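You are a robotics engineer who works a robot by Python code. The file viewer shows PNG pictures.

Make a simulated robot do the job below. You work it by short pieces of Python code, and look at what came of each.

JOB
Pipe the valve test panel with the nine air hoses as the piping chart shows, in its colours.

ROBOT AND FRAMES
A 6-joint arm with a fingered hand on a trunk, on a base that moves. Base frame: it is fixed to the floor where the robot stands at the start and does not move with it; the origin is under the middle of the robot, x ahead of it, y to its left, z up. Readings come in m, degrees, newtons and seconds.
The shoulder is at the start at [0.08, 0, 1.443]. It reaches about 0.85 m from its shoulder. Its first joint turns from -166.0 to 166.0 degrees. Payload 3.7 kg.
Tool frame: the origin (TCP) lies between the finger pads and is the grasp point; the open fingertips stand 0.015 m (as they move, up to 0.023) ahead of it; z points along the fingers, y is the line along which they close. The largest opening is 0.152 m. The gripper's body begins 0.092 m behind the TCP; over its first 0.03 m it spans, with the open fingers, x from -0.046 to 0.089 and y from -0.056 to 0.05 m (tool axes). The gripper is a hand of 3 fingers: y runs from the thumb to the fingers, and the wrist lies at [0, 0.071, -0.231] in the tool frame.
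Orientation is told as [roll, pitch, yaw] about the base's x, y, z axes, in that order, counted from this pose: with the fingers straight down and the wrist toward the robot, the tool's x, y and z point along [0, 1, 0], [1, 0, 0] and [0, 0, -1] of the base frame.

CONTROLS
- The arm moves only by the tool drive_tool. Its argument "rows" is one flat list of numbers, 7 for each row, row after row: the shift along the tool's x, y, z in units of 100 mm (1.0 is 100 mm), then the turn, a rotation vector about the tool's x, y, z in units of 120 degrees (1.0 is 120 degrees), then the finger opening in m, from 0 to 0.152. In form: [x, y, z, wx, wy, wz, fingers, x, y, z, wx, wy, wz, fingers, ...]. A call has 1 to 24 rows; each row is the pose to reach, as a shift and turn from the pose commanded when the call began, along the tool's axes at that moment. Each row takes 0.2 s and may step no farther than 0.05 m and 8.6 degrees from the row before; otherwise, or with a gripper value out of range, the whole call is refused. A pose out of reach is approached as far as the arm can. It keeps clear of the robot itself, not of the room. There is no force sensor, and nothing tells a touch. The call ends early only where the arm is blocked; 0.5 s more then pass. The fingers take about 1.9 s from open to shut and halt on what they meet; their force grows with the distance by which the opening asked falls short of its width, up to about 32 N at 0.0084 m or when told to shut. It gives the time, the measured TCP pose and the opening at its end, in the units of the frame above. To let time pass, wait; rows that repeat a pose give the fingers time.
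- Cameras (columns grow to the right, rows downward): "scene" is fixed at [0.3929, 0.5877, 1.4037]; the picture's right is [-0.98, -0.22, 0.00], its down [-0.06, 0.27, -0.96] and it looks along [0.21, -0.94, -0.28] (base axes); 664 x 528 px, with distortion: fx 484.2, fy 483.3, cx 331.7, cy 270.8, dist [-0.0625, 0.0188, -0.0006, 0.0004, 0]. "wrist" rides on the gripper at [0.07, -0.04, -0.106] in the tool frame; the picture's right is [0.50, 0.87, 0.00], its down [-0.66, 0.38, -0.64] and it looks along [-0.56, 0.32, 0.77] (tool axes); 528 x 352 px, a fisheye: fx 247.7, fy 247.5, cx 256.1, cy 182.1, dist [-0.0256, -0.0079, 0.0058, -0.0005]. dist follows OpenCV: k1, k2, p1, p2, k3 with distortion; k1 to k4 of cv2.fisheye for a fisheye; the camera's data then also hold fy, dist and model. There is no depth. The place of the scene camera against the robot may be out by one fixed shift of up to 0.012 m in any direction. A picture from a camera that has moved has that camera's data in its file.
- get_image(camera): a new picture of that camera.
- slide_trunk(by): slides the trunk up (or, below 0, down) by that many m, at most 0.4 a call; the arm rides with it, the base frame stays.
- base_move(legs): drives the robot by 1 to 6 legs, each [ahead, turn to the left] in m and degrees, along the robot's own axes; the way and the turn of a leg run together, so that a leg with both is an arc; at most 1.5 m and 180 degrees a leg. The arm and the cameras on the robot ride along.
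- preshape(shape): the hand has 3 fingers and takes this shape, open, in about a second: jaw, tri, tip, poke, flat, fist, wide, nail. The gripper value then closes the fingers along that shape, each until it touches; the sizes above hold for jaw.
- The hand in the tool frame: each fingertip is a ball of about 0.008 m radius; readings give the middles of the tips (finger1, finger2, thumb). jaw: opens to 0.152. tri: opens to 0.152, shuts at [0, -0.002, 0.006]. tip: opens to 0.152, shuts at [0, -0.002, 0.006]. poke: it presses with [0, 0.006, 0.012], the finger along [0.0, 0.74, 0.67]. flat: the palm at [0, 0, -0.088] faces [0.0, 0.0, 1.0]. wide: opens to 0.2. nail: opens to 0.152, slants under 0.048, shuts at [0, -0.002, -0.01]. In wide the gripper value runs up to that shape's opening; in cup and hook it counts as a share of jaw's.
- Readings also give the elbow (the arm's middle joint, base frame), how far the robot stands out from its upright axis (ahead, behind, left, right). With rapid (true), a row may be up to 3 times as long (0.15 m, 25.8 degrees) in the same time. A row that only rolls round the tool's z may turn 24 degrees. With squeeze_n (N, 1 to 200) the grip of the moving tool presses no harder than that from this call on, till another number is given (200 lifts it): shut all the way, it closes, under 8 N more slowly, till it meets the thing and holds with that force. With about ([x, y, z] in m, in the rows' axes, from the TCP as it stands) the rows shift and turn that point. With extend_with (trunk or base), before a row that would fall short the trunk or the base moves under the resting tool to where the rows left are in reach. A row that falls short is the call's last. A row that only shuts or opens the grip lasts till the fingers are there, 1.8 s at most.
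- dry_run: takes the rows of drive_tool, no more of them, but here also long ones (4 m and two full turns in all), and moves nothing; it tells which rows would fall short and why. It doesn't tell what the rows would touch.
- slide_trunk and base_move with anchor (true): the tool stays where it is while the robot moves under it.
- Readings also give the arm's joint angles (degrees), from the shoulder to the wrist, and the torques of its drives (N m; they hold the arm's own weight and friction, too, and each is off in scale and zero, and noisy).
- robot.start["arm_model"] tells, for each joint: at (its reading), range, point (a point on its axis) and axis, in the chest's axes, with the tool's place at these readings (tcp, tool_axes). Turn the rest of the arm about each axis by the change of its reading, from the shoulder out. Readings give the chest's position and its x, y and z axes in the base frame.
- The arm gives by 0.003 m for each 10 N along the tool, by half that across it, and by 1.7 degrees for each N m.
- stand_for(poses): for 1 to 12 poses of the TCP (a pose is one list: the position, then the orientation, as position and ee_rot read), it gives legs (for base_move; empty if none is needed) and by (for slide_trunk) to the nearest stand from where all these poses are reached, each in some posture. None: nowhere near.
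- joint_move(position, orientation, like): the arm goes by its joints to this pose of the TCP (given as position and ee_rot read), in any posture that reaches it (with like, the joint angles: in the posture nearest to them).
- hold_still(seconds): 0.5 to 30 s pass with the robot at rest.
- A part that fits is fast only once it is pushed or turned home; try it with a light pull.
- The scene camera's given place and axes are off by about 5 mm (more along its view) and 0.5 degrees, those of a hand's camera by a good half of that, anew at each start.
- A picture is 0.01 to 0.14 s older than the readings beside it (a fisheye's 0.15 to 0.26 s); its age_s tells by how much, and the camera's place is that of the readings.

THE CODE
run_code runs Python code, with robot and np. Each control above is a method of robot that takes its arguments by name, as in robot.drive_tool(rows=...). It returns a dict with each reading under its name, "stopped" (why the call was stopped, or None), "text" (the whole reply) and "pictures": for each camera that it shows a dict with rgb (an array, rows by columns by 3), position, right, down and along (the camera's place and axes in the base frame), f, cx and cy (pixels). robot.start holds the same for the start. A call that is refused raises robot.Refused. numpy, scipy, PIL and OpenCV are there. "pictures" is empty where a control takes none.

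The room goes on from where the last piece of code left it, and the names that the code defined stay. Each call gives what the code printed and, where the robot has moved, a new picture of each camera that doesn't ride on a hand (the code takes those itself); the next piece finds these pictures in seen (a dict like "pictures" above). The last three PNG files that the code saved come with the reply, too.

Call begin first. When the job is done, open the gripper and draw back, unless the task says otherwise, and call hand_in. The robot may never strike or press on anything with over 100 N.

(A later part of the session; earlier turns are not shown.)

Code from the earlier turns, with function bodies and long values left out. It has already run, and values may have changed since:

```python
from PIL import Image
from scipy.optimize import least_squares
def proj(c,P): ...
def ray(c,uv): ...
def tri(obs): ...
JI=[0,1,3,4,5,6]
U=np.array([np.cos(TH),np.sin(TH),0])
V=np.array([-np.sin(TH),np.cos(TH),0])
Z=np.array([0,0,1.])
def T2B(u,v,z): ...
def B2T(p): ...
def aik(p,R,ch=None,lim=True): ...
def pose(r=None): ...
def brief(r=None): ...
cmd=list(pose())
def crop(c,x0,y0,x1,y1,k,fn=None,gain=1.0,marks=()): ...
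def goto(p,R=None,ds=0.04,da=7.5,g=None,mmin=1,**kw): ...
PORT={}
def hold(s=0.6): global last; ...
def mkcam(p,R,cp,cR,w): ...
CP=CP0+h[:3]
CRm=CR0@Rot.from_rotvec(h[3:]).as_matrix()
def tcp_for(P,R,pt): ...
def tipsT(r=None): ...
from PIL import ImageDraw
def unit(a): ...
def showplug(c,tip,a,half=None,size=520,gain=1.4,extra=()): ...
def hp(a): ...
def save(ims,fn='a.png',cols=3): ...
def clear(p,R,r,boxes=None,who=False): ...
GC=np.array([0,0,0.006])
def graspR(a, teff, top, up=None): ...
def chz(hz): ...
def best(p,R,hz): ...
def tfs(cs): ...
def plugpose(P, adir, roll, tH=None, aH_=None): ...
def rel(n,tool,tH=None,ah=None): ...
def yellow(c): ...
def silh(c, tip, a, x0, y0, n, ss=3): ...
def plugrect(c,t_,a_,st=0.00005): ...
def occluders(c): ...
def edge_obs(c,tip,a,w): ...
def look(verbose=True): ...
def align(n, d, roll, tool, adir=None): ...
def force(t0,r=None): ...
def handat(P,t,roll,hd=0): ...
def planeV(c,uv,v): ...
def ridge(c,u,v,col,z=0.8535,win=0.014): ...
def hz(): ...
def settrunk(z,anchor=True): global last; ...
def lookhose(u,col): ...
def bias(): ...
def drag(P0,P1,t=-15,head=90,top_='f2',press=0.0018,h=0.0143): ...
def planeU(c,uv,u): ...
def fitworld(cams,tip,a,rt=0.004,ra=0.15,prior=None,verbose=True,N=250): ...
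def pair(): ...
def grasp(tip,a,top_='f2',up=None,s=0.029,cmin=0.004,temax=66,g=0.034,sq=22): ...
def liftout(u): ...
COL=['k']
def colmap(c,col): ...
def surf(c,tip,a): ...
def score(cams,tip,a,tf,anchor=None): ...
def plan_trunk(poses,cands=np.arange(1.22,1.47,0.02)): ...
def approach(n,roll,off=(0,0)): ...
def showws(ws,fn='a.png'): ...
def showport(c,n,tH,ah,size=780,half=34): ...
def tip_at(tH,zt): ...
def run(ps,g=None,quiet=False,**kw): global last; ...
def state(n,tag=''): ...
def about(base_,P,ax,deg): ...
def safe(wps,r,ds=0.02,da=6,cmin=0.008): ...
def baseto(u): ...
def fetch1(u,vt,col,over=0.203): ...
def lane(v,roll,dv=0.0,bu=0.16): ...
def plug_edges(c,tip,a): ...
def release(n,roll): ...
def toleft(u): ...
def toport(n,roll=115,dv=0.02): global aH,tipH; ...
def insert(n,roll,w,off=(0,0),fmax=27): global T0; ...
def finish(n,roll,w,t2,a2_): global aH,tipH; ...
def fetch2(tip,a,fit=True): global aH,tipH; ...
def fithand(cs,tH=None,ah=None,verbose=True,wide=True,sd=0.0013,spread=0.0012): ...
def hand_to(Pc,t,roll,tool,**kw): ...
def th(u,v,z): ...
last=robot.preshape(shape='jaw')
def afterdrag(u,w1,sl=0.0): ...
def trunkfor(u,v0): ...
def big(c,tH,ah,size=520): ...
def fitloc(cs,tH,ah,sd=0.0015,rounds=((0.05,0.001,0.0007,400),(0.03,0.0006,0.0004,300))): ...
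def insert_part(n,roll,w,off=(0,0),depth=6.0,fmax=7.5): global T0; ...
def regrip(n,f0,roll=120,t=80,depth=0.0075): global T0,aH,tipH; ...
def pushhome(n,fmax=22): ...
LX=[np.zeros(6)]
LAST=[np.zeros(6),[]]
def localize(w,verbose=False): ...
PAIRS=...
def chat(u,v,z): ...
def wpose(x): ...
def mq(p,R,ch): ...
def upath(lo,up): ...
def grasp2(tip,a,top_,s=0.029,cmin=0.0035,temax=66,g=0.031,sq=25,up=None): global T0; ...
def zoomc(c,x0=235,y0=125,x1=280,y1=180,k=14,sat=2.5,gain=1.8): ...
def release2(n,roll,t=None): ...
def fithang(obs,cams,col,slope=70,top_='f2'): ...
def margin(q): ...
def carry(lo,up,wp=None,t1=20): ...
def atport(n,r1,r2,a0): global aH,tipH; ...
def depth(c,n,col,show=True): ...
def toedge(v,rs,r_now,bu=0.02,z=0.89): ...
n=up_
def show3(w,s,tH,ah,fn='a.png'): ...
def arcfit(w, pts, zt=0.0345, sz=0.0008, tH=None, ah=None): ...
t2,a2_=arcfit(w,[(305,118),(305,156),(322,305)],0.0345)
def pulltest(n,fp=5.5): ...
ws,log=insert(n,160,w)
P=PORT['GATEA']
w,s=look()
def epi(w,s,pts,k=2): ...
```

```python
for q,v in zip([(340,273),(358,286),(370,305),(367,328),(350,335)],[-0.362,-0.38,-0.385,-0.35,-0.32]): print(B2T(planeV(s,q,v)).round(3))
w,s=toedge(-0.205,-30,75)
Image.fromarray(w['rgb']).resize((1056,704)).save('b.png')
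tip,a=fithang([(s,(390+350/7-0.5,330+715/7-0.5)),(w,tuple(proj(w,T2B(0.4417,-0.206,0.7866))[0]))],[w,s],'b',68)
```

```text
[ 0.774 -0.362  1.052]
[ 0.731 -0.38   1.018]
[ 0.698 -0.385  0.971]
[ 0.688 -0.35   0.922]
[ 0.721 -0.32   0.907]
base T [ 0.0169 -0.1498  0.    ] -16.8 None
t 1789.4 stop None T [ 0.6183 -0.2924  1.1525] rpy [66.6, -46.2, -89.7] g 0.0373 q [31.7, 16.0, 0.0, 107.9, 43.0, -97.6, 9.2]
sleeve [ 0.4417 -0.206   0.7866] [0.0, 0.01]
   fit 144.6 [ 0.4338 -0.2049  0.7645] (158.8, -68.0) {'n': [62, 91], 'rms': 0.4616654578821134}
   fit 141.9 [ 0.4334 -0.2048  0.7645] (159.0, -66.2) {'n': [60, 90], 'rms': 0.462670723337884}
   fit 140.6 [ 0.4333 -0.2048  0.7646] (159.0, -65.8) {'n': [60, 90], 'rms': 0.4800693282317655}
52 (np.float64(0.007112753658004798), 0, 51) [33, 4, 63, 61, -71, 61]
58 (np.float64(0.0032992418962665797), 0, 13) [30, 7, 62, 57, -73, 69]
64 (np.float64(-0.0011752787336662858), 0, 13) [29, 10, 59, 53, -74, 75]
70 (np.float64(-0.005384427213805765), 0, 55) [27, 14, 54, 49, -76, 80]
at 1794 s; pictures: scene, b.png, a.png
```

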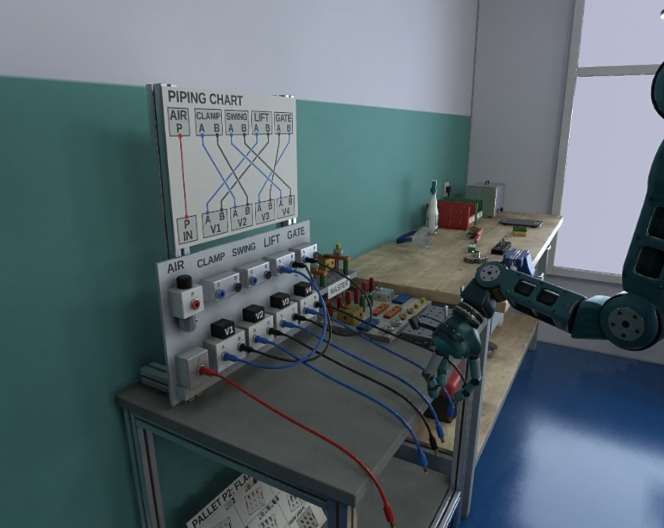

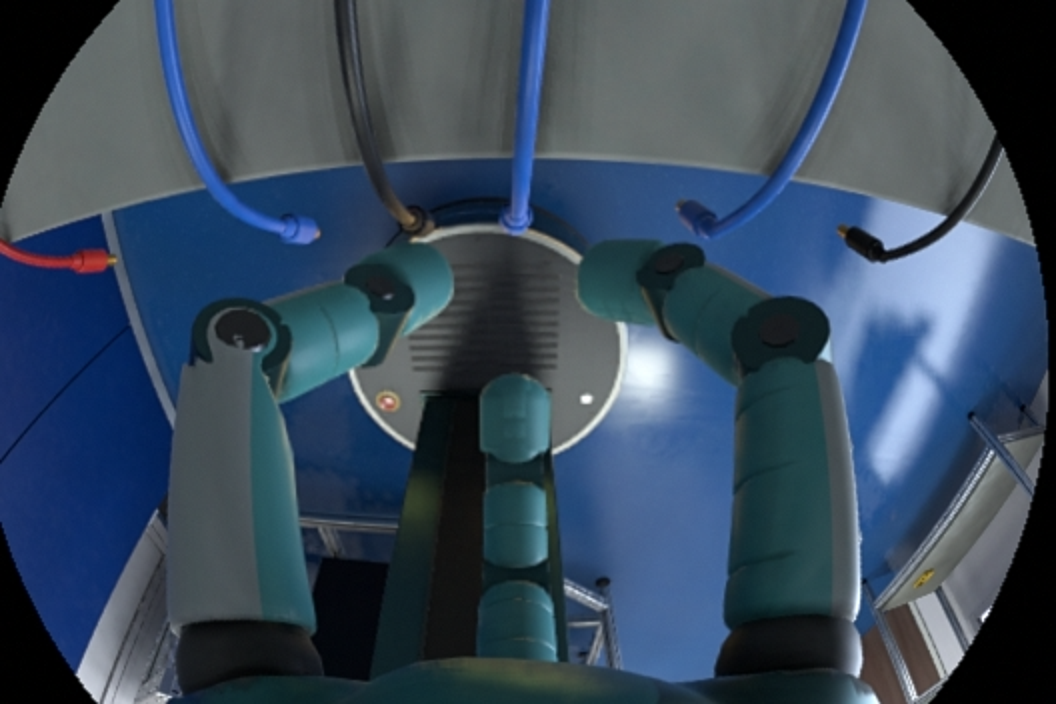

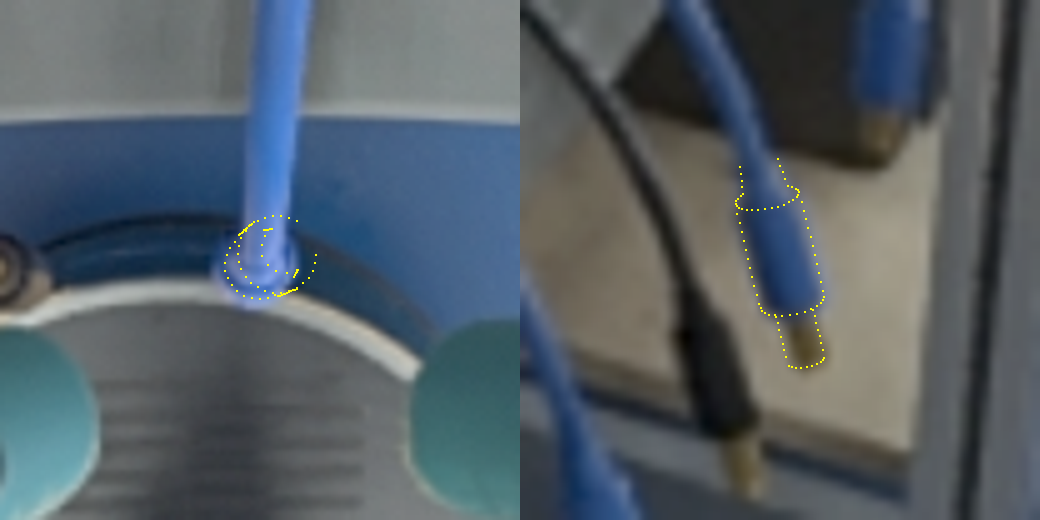

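```python
m=proj(w,tip-0.02*a)[0]; x0,y0=int(m[0])-52,int(m[1])-52; pw=(x0+256/5-0.5,y0+270/5-0.5)
m=proj(s,tip-0.02*a)[0]; x0,y0=int(m[0])-26,int(m[1])-26; ps_=(x0+782/10-52-0.5,y0+254/10-0.5)
c0,e=tri([(w,pw),(s,ps_)]); print(B2T(c0),e,hp(ray(w,pw)[1]))
a=unit(-U*np.cos(np.radians(68))-Z*np.sin(np.radians(68))+0.02*V); tip=c0+0.025*a
save([showplug(c,tip,a) for c in(w,s)],'c.png')
lo,up_,col=PAIRS[3]; print(lo,up_)
ws=grasp2(tip,a,'f2',temax=72,s=0.028,g=0.029,cmin=0.003)
goto(cmd[0]+0.05*Z,ds=0.008,quiet=True); w,s=pair(); print(last['grip_width'],tipsT().round(1).tolist())
```

```text
[ 0.4412 -0.2062  0.7886] [0.24, 0.11] (-178.5, -74.4)
V3A GATEB
teff 59 clear 0.0031 [25, 4, 68, 49, -68, 76]
at [ 0.6  1.3 -1.1] F [ 0.5 -0.2 -0.7]
g 0.0088 [[12.1, 7.1, 6.4], [-8.6, 5.3, 4.3], [0.2, -11.0, 5.6]]
0.0088 [[12.1, 7.1, 6.4], [-8.6, 5.3, 4.3], [0.2, -11.0, 5.6]]
at 1805 s; pictures: scene, c.png, a.png
```

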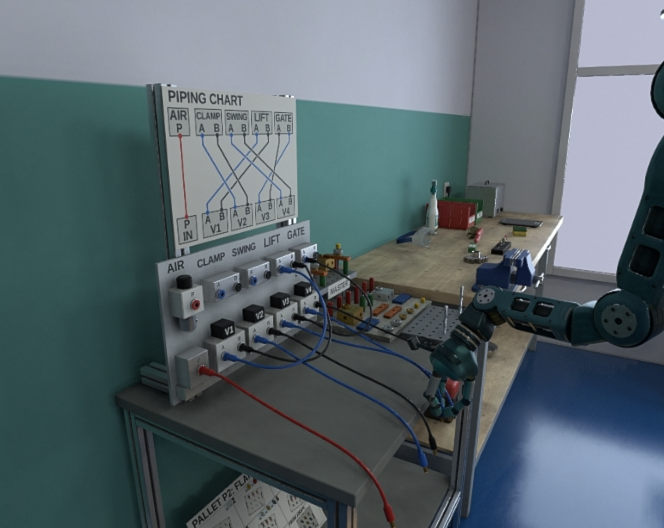

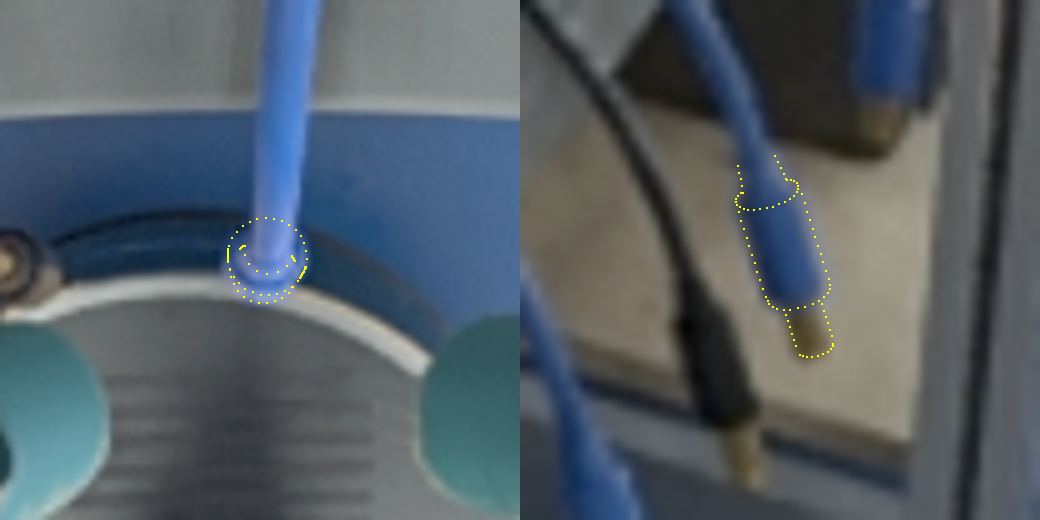

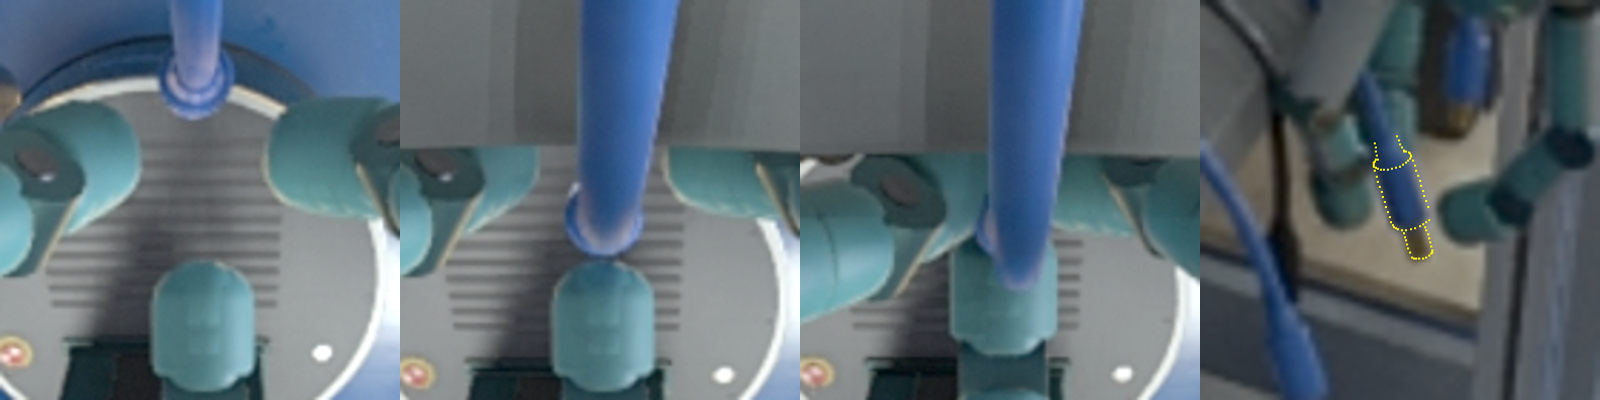

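```python
n=up_; carry(lo,up_)
safe([handat(T2B(0.71,-0.385,1.125),78,140),handat(T2B(0.74,-0.385,1.12),80,178)],0.013,ds=0.012,da=5); w,s=pair()
crop(s,230,200,430,380,5,'c.png',1.5); brief()
```

```text
clear 0.006445414548923776 margin 12.442492482404077 [[  25.    1.   85.   47.  -78.   84.]
 [  28.    0.   91.   48.  -81.   81.]
 [  30.    1.   94.   50.  -85.   75.]
 [  31.    5.   95.   49.  -92.   66.]
 [  32.    8.   94.   49.  -99.   56.]
 [  32.   11.   94.   45. -102.   45.]
 [  31.   12.   95.   41. -103.   32.]
 [  31.   14.   94.   36. -102.   19.]
 [  32.   16.   93.   32. -100.    5.]]
Traceback (most recent call last):
  File "code173", line 1, in <module>
    n=up_; carry(lo,up_)
           ~~~~~^^^^^^^^
  File "code158", line 4, in carry
    safe([wpose(x) for x in wp[1:4]],0.013,ds=0.012,da=5); w1,s1=pair()
    ~~~~^^^^^^^^^^^^^^^^^^^^^^^^^^^^^^^^^^^^^^^^^^^^^^^^^
  File "code78", line 6, in safe
    if c<cmin or m<1: print('clear',c,'margin',m,None if qs is None else qs[::3][:,JI].round(0)); raise RuntimeError('unsafe')
                                                                                                  ^^^^^^^^^^^^^^^^^^^^^^^^^^^^
RuntimeError: unsafe
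at 1805 s; pictures: none, as the robot has not moved
```

```python
goto(cmd[0]+0.022*Z,ds=0.008,quiet=True)
n=up_; carry(lo,up_)
safe([handat(T2B(0.71,-0.385,1.125),78,140),handat(T2B(0.74,-0.385,1.12),80,178)],0.013,ds=0.012,da=5); w,s=pair()
crop(s,230,200,430,380,5,'c.png',1.5); brief()
```

```text
0.0088 [[12.1, 7.1, 6.4], [-8.6, 5.3, 4.3], [-0.5, -9.9, 5.2]]
base T [ 0.141  -0.1494  0.    ] -16.6 None
t 1819.2 stop None T [ 0.6818 -0.3749  1.1056] rpy [-17.8, -73.9, 0.9] g 0.0088 q [40.9, 9.7, 0.0, 109.4, 18.9, -89.2, -38.1]
drift [-2.3729 -0.6056 -0.9529]
t 1824.0 stop None T [ 0.7341 -0.3842  1.1208] rpy [-79.9, -2.3, 72.6] g 0.0089 q [30.6, 5.8, 0.0, 98.8, -23.9, -25.9, -71.4]
at 1824 s; pictures: scene, b.png, c.png
```

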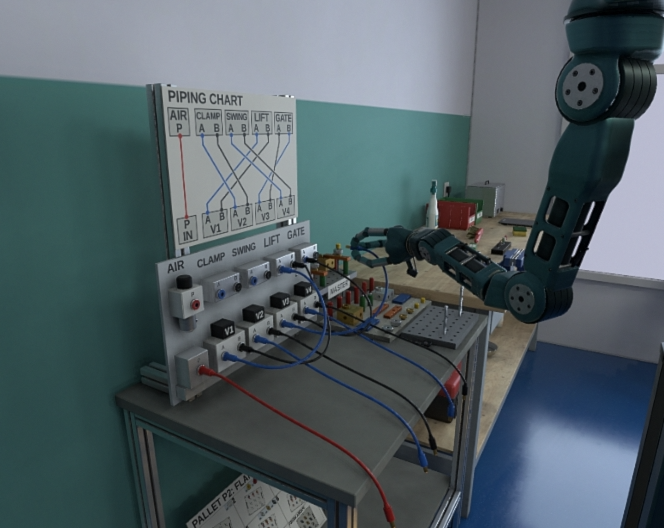

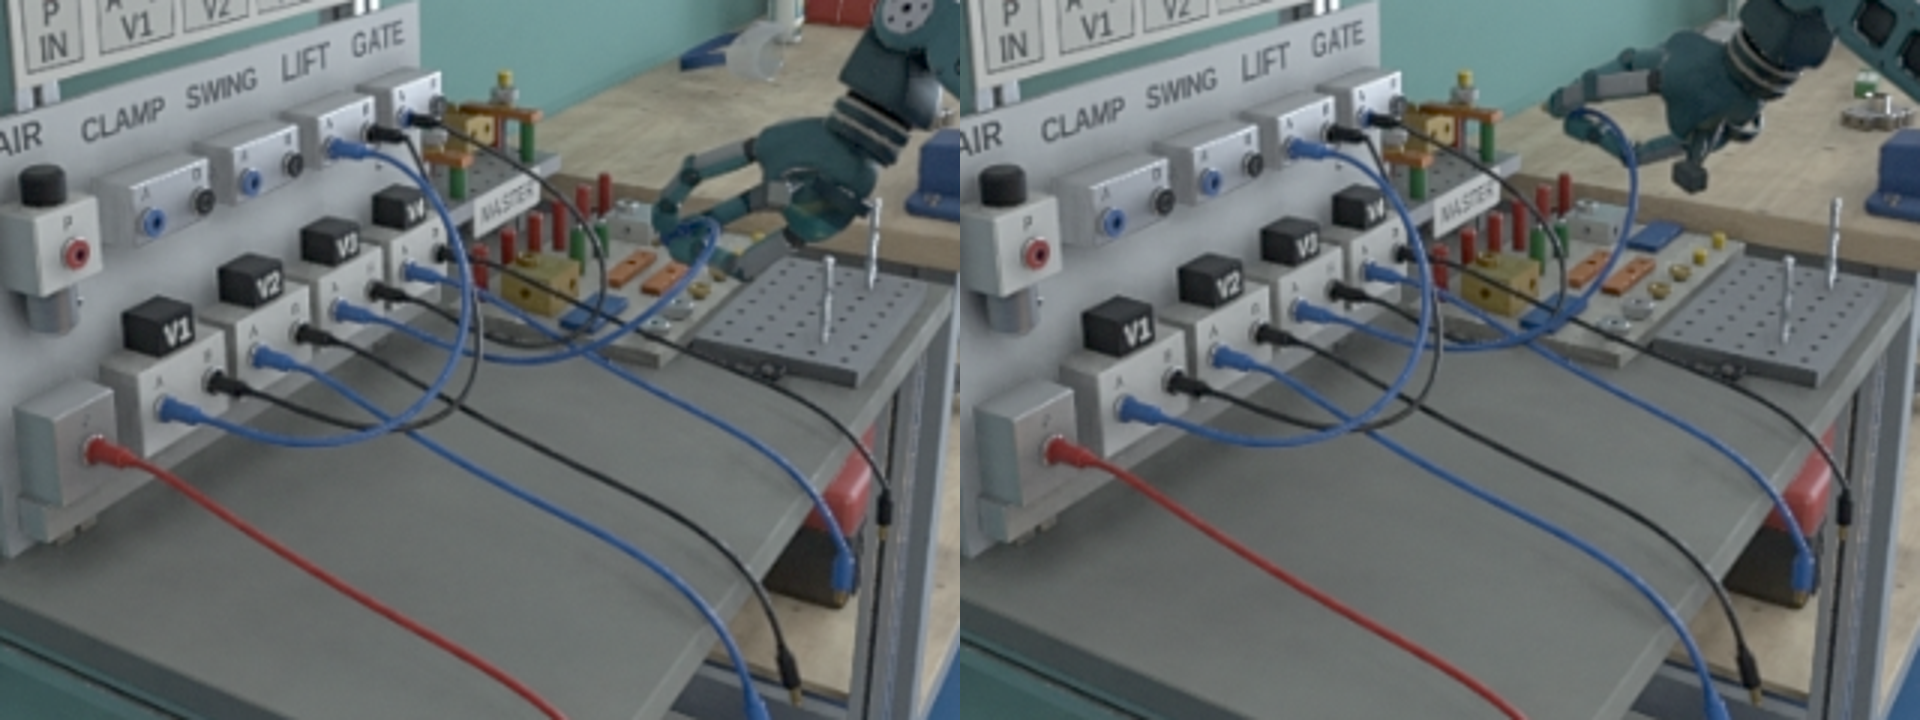

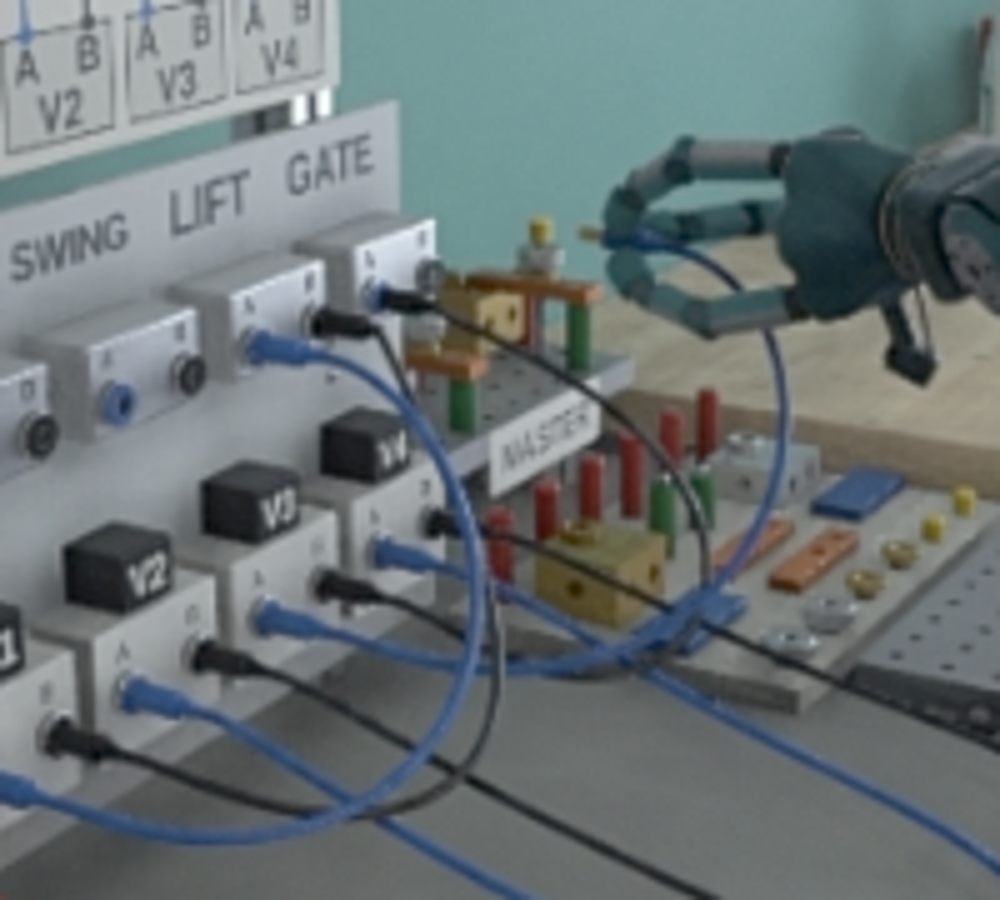

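```python
wP,sP=w,s
a0=unit([-0.15,0.08,1]); tipH=np.array([-0.002,0.003,0.034]); aH=a0
for z in(1.47,1.43,1.39,1.35): print(z,[min(aik(*plugpose(PORT[n]+d*U,U,178),chz(z)),key=lambda q:q[5])[JI].round(0).tolist() for d in(-0.03,0.03)])
settrunk(1.39)
safe([plugpose(PORT[n]-0.05*U+0.015*Z,U,178),plugpose(PORT[n]-0.024*U+0.003*Z,U,178)],0.013,ds=0.012,da=5); w,s=look(); LX[0]=LAST[0]
t2,a2_=fitloc([w,s,sP],tipH,aH,sd=0.0012); print(rel(n,w['tool'],t2,a2_)); show3(w,s,t2,a2_); print(last['grip_width'],tipsT().round(1).tolist())
save([big(sP,t2,a2_)],'b.png')
```

```text
1.47 [[23.0, 14.0, 79.0, -65.0, -24.0, -29.0], [20.0, 25.0, 62.0, -80.0, -25.0, -12.0]]
1.43 [[23.0, 14.0, 88.0, -50.0, -29.0, -45.0], [20.0, 24.0, 72.0, -62.0, -28.0, -32.0]]
1.39 [[23.0, 15.0, 95.0, -41.0, -35.0, -56.0], [20.0, 24.0, 80.0, -50.0, -33.0, -46.0]]
1.35 [[23.0, 16.0, 101.0, -34.0, -41.0, -64.0], [20.0, 25.0, 87.0, -42.0, -39.0, -56.0]]
   loc ['GATEB'] [ 0.28 -1.27  0.16] [-0.   -0.   -0.01] res 0.03
start 120.6
   fit 162.6 [-4.   4.3 32.7] [-0.198  0.087  0.976]
   fit 161.4 [-3.5  4.5 31.8] [-0.185  0.115  0.976]
   fit 161.3 [-4.   4.2 32.6] [-0.194  0.094  0.976]
   fit 160.3 [-3.6  4.6 32.3] [-0.19   0.111  0.976]
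(array([-27.  ,   0.26,   3.87]), (1.2, 2.5))
0.0087 [[12.1, 7.1, 6.4], [-8.6, 5.3, 4.3], [-0.5, -9.9, 5.2]]
at 1829 s; pictures: scene, a.png, b.png
```

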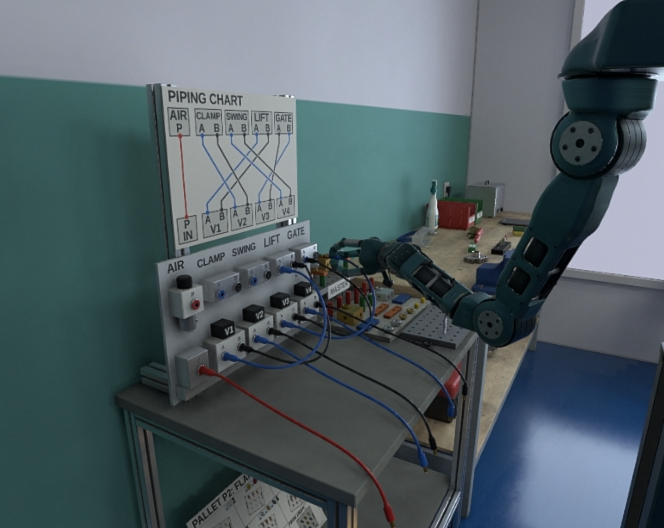

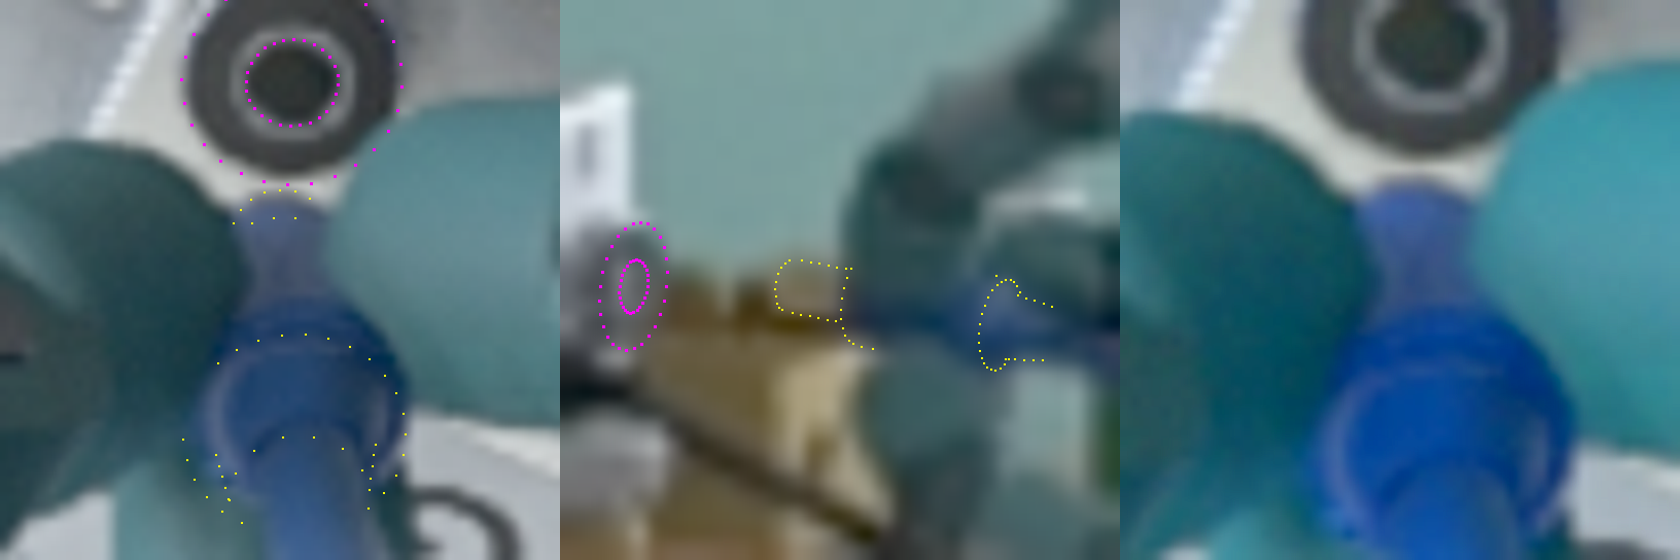

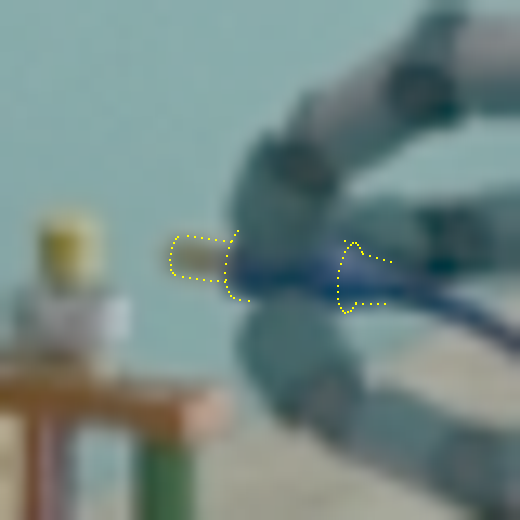

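```python
tipH,aH=arcfit(w,[None,(292,176),(330,303)],0.033,tH=t2,ah=a2_); save([big(sP,tipH,aH),big(s,tipH,aH)],'b.png')
p,R=align(n,-0.014,178,w['tool']); goto(p,R,ds=0.004,da=4,quiet=True); w,s=look(); print(rel(n,w['tool'])); show3(w,s,tipH,aH)
```

```text
arcfit [-4.8  3.5 33. ] [-0.271  0.08   0.959] [ 0.  -0.9 -0.2  0.1 -0.1 -0.1  0.1] axis at grip [3.1 1.2] tips [1.  0.8]
   loc [] [ 0.28 -1.27  0.16] [-0.   -0.   -0.01] res 0
(array([-13.17,  -1.08,   0.79]), (0.0, 0.0))
at 1830 s; pictures: scene, b.png, a.png
```

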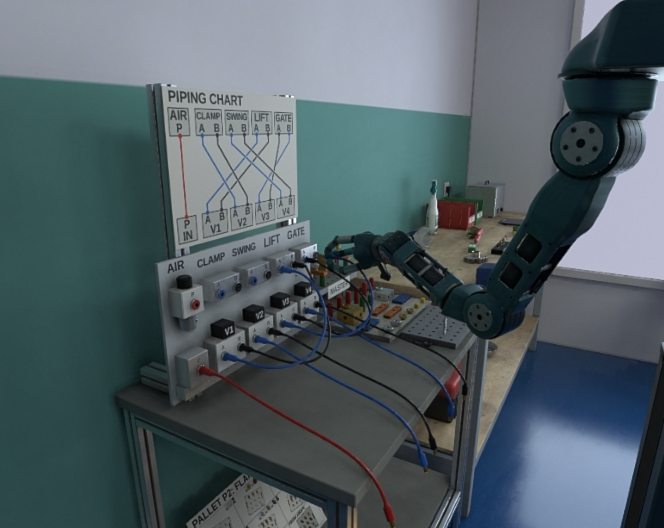

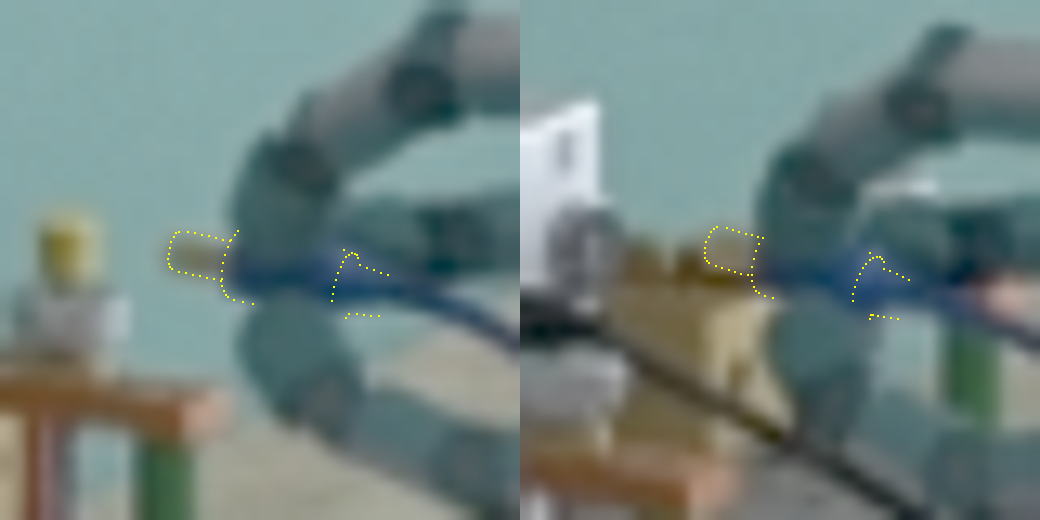

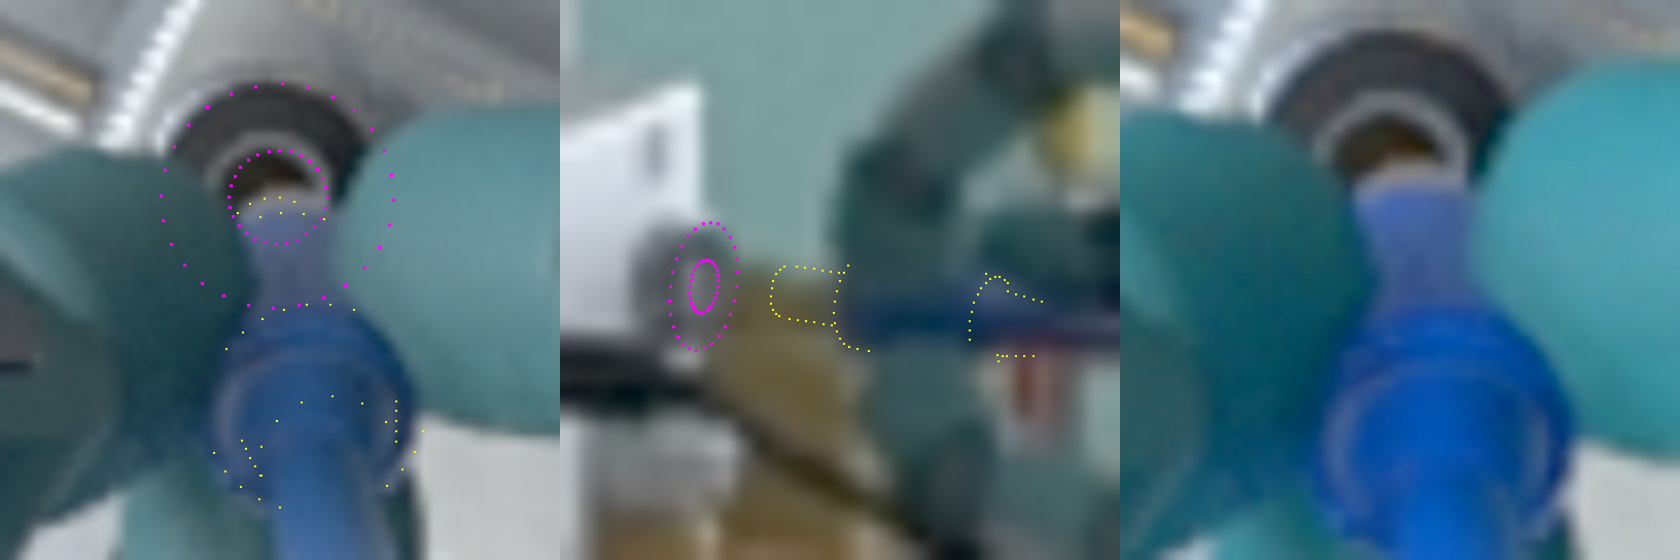

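```python
def locport(w,n,q,r=0.0041):
    # shift the hand's estimate so that the top of the bore lands on q (560 px zoom)
    ph=np.linspace(0,2*np.pi,360); C=PORT[n]+r*(np.cos(ph)[:,None]*V+np.sin(ph)[:,None]*Z); tgt=np.array(q)/560*55+[229.5,124.5]
    def f(x): uv=proj(w,C-x); return np.r_[(np.array([0.5*(uv[:,0].min()+uv[:,0].max()),uv[:,1].min()])-tgt)/0.1,x/0.001]
    x=least_squares(f,np.zeros(3),x_scale=0.001,jac='3-point').x; print('shift',B2T(x)*1000)
    LX[0]=LAST[0]+np.r_[x,0,0,0]; p,R=w['tool']; c=mkcam(p+x,R,CP,CRm,w); c['tool']=(p+x,R); return c
w=locport(w,n,(270,111)); s['tool']=w['tool']
tipH,aH=arcfit(w,[(302,162),(300,186),(326,303)],0.033,tH=tipH,ah=unit([-0.2,0.1,1])); show3(w,s,tipH,aH); print(rel(n,w['tool']))
```

```text
shift [-0.1169  0.8522 -0.1706]
arcfit [-4.1  4.6 33.2] [-0.244  0.115  0.963] [ 0.2 -0.5  0.2 -0.8  2.1  1.1 -3.  -0.3  1. ] axis at grip [3.  1.3] tips [1.  0.8]
(array([-13.21,   0.9 ,  -0.11]), (2.0, -1.5))
at 1830 s; pictures: a.png
```

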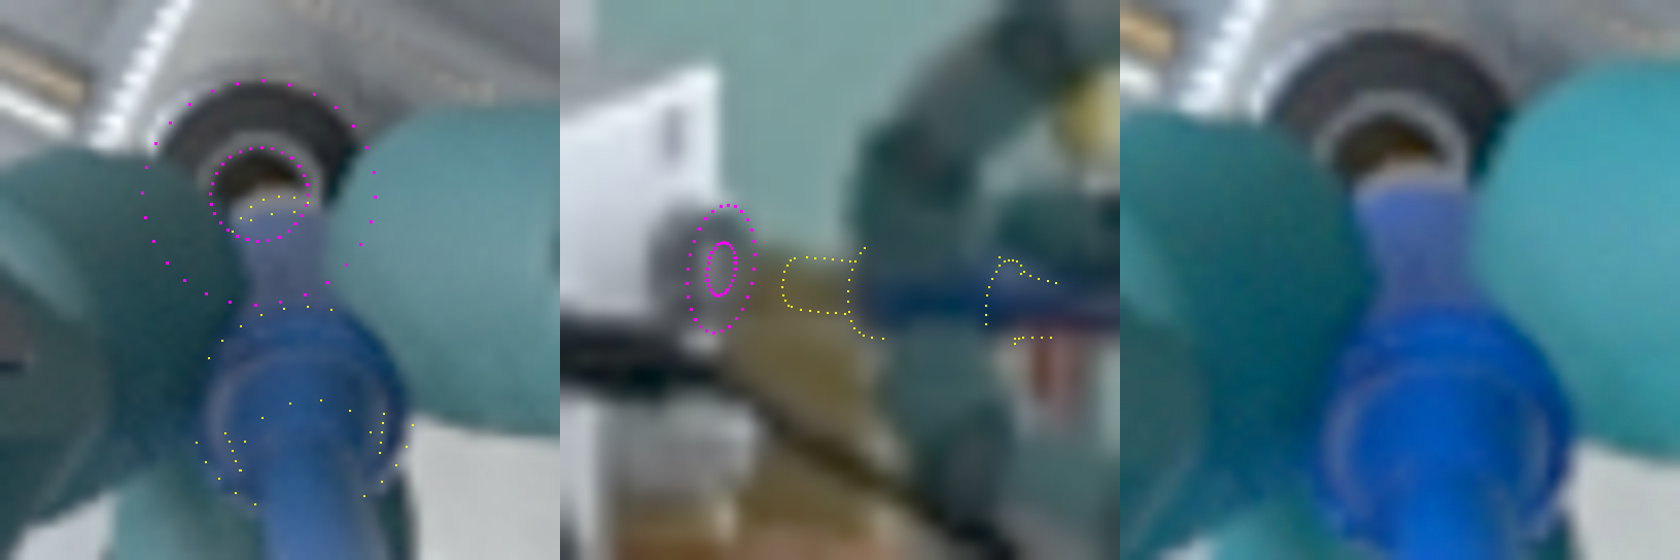

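```python
tipH=tipH+0.0002*np.array([0.87,-0.5,0])
print(clear(*plugpose(PORT[n]+0.013*U,U,178),0.013,who=True))
ws,log=insert(n,178,w); showws(ws); print(tipsT().round(1).tolist())
if log[-1][0]>11 and log[-1][1]>18 and pulltest(n): w,s=release2(n,178)
```

```text
(np.float64(0.006956983519952971), 3, 27)
at -4 (array([-3.93, -0.11, -0.28]), (-0.0, -0.2))
[(-0.9, 0), (2.1, 1), (2.6, 3), (3.6, 5), (6.5, 6), (6.6, 5), (8.4, 9), (8.4, 10), (9.4, 13), (13.0, 9), (14.6, 12), (14.7, 15), (14.8, 18), (15.0, 23)] last [14.98 -0.74  0.71] [22.5 -4.8 -2. ] 0.0094
[[12.1, 7.1, 6.4], [-8.2, 5.4, 4.2], [-0.5, -9.9, 5.2]]
   rest [14.14  0.4   0.47] (0.1, -0.1) F [ 5.5 -2.1 -0.9] 0.0093
   pull [13.81  0.4   0.59] (0.1, 0.0) F [-1.3 -2.5 -0.4] 0.0093
   pull [13.29 -0.49  0.16] (-0.1, 0.2) F [-4.4 -2.4 -0.5] 0.0092
   pull [13.11 -0.46  0.07] (-0.1, 0.2) F [-7.9 -1.3 -0.6] 0.0092
   repush [14.14 -0.88  0.9 ] (-0.3, -0.0) F [16.8 -4.  -1. ] 0.0093
HOLDS
at 1861 s; pictures: scene, a.png, c.png, b.png
```

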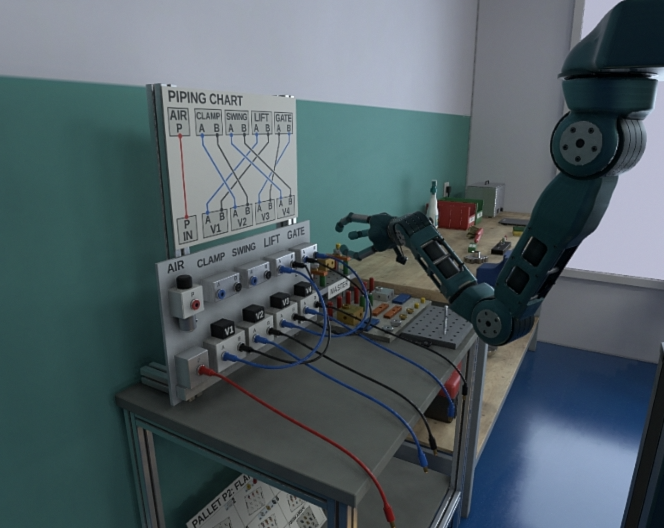

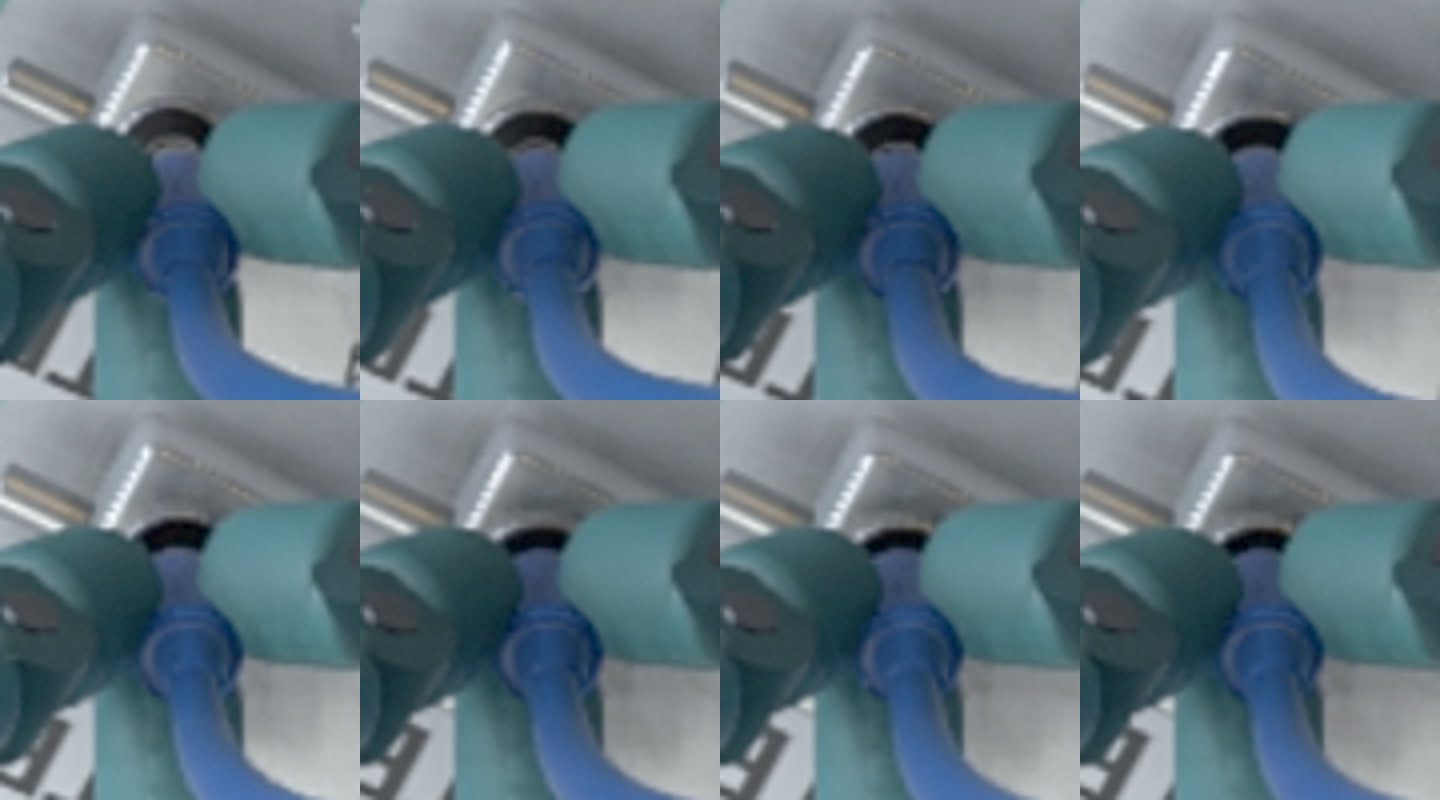

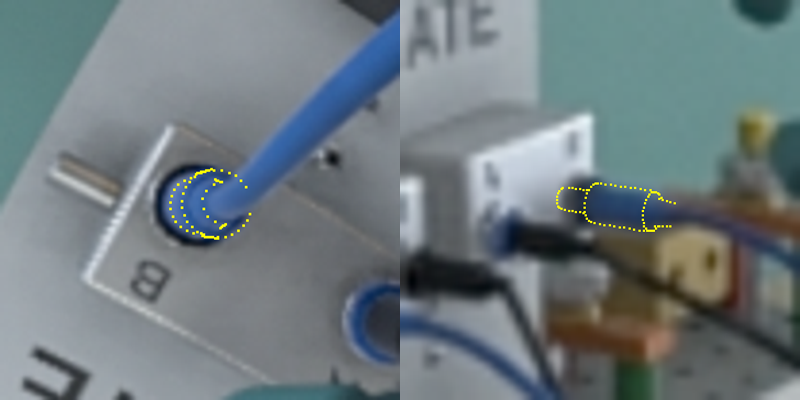

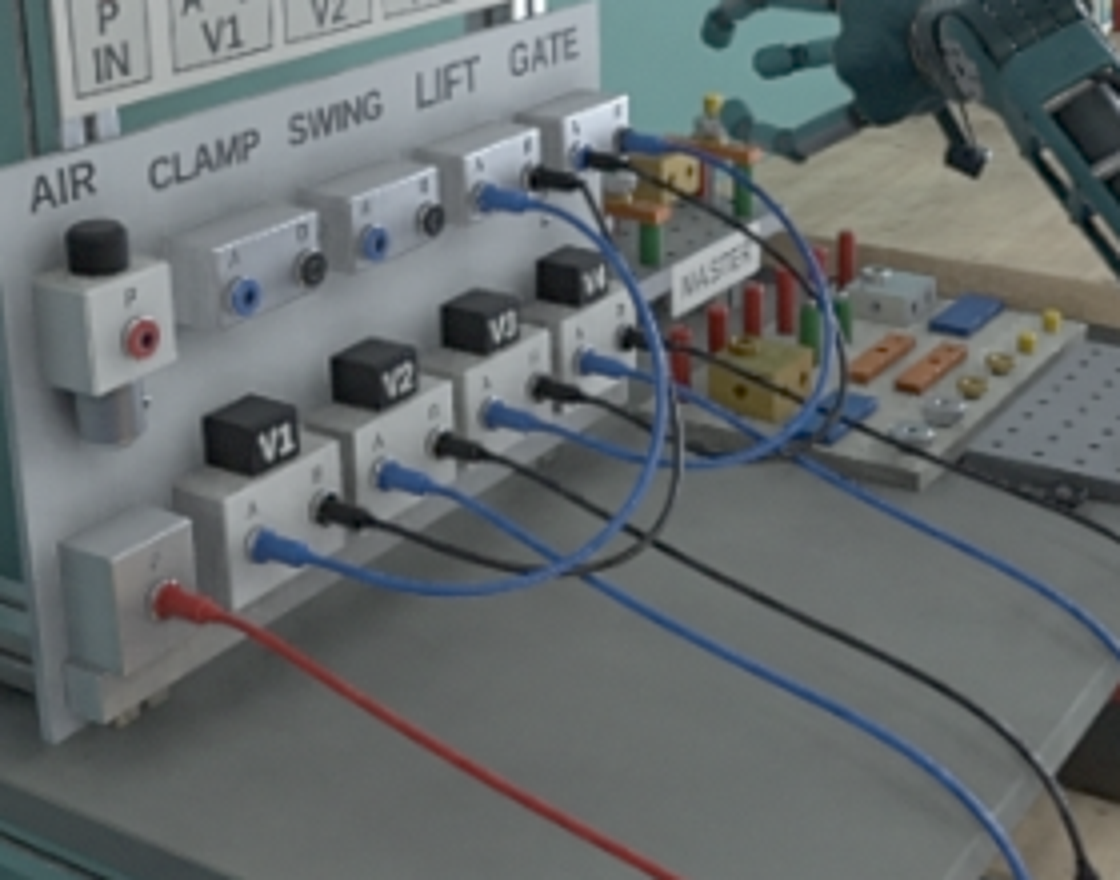

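```python
P=PORT['GATEB']
safe([handat(P-0.09*U+0.07*Z,74,125)],0.027); settrunk(1.47)
w,s=toedge(-0.39,210,110,bu=0.04); brief()
Image.fromarray(w['rgb']).resize((1056,704)).save('b.png'); crop(s,420,340,500,430,9,'a.png',1.7)
```

```text
base T [ 0.0404 -0.1506  0.    ] -16.8 None
t 1867.4 stop None T [ 0.639 -0.384  1.152] rpy [-67.6, -43.0, 56.8] g 0.0384 q [31.2, 15.7, 0.0, 108.7, -4.9, -75.3, -57.7]
t 1872.3 stop None T [ 0.4387 -0.3899  0.8951] rpy [-7.1, 4.0, 102.5] g 0.0384 q [36.0, 1.7, 0.0, 94.7, -14.8, -54.1, -148.7]
at 1872 s; pictures: scene, b.png, a.png
```

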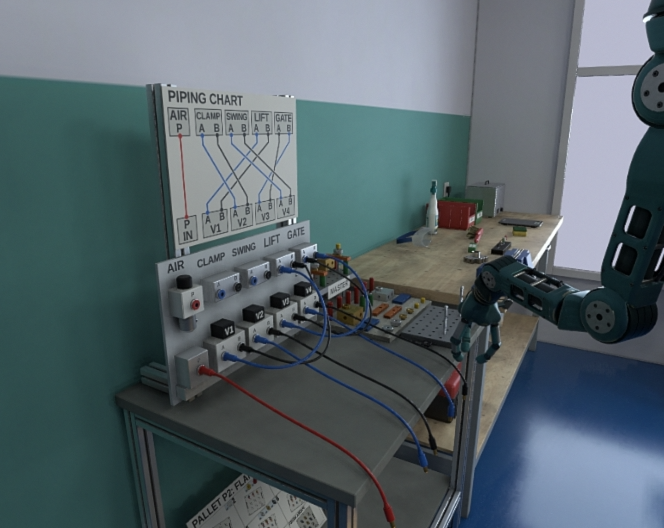

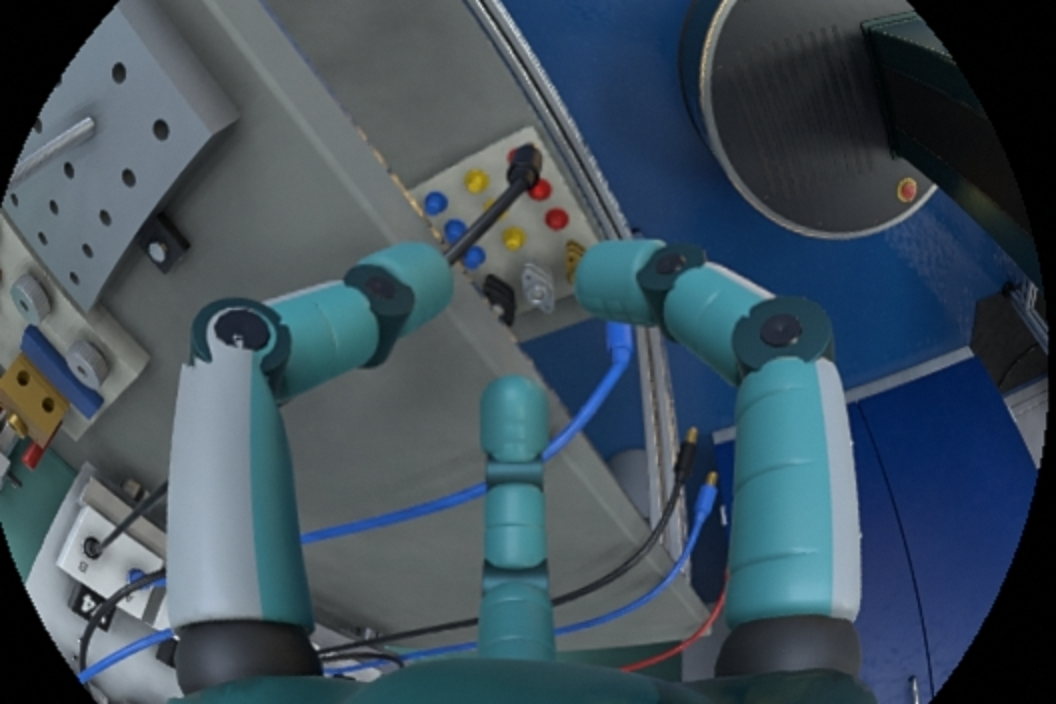

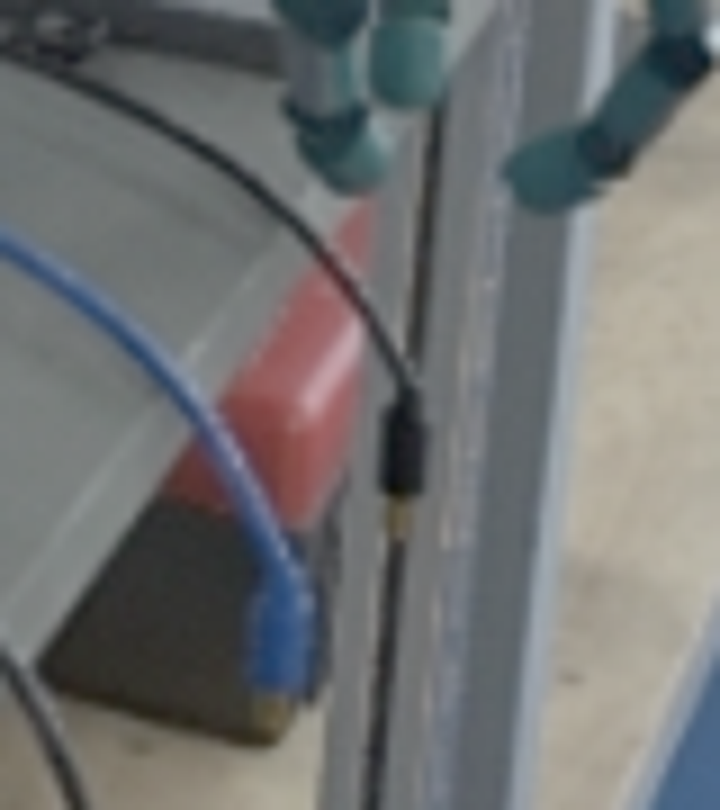

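```python
c0,e=tri([(s,(420+402/9-0.5,340+455/9-0.5)),(w,(526/2-0.25,166/2-0.25))]); print(B2T(c0),e)
a=-Z; tip=c0+0.025*a; COL[0]='k'
save([showplug(c,tip,a) for c in(w,s)])
for te in(60,66,72):
    R=graspR(a,te,'f1',-U); p=tcp_for(tip-0.028*a,R,GC); print(te,clear(p,R,0.0235,who=True),[q[JI].round(0) for q in aik(p,R)],[q[JI].round(0) for q in aik(p-0.04*U+0.06*Z,R)])
```

```text
[ 0.442  -0.3997  0.789 ] [0.06, 0.16]
60 (np.float64(0.014099544198532958), 0, 29) [array([  48.,    0.,   64., -127.,    8.,  -26.]), array([ 48.,   0.,  64.,  53.,  -8., 154.])] [array([  55.,   -9.,   88., -147.,   24.,   -8.])]
66 (np.float64(0.011990433481980289), 0, 30) [array([  45.,    1.,   67.,    6.,  -13., -161.])] [array([  51.,   -8.,   90.,   14.,  -28., -172.])]
72 (np.float64(0.00951557878070312), 0, 31) [array([  42.,    3.,   68.,  -11.,  -20., -147.])] [array([  48.,   -6.,   91.,    2.,  -34., -162.])]
at 1872 s; pictures: a.png
```

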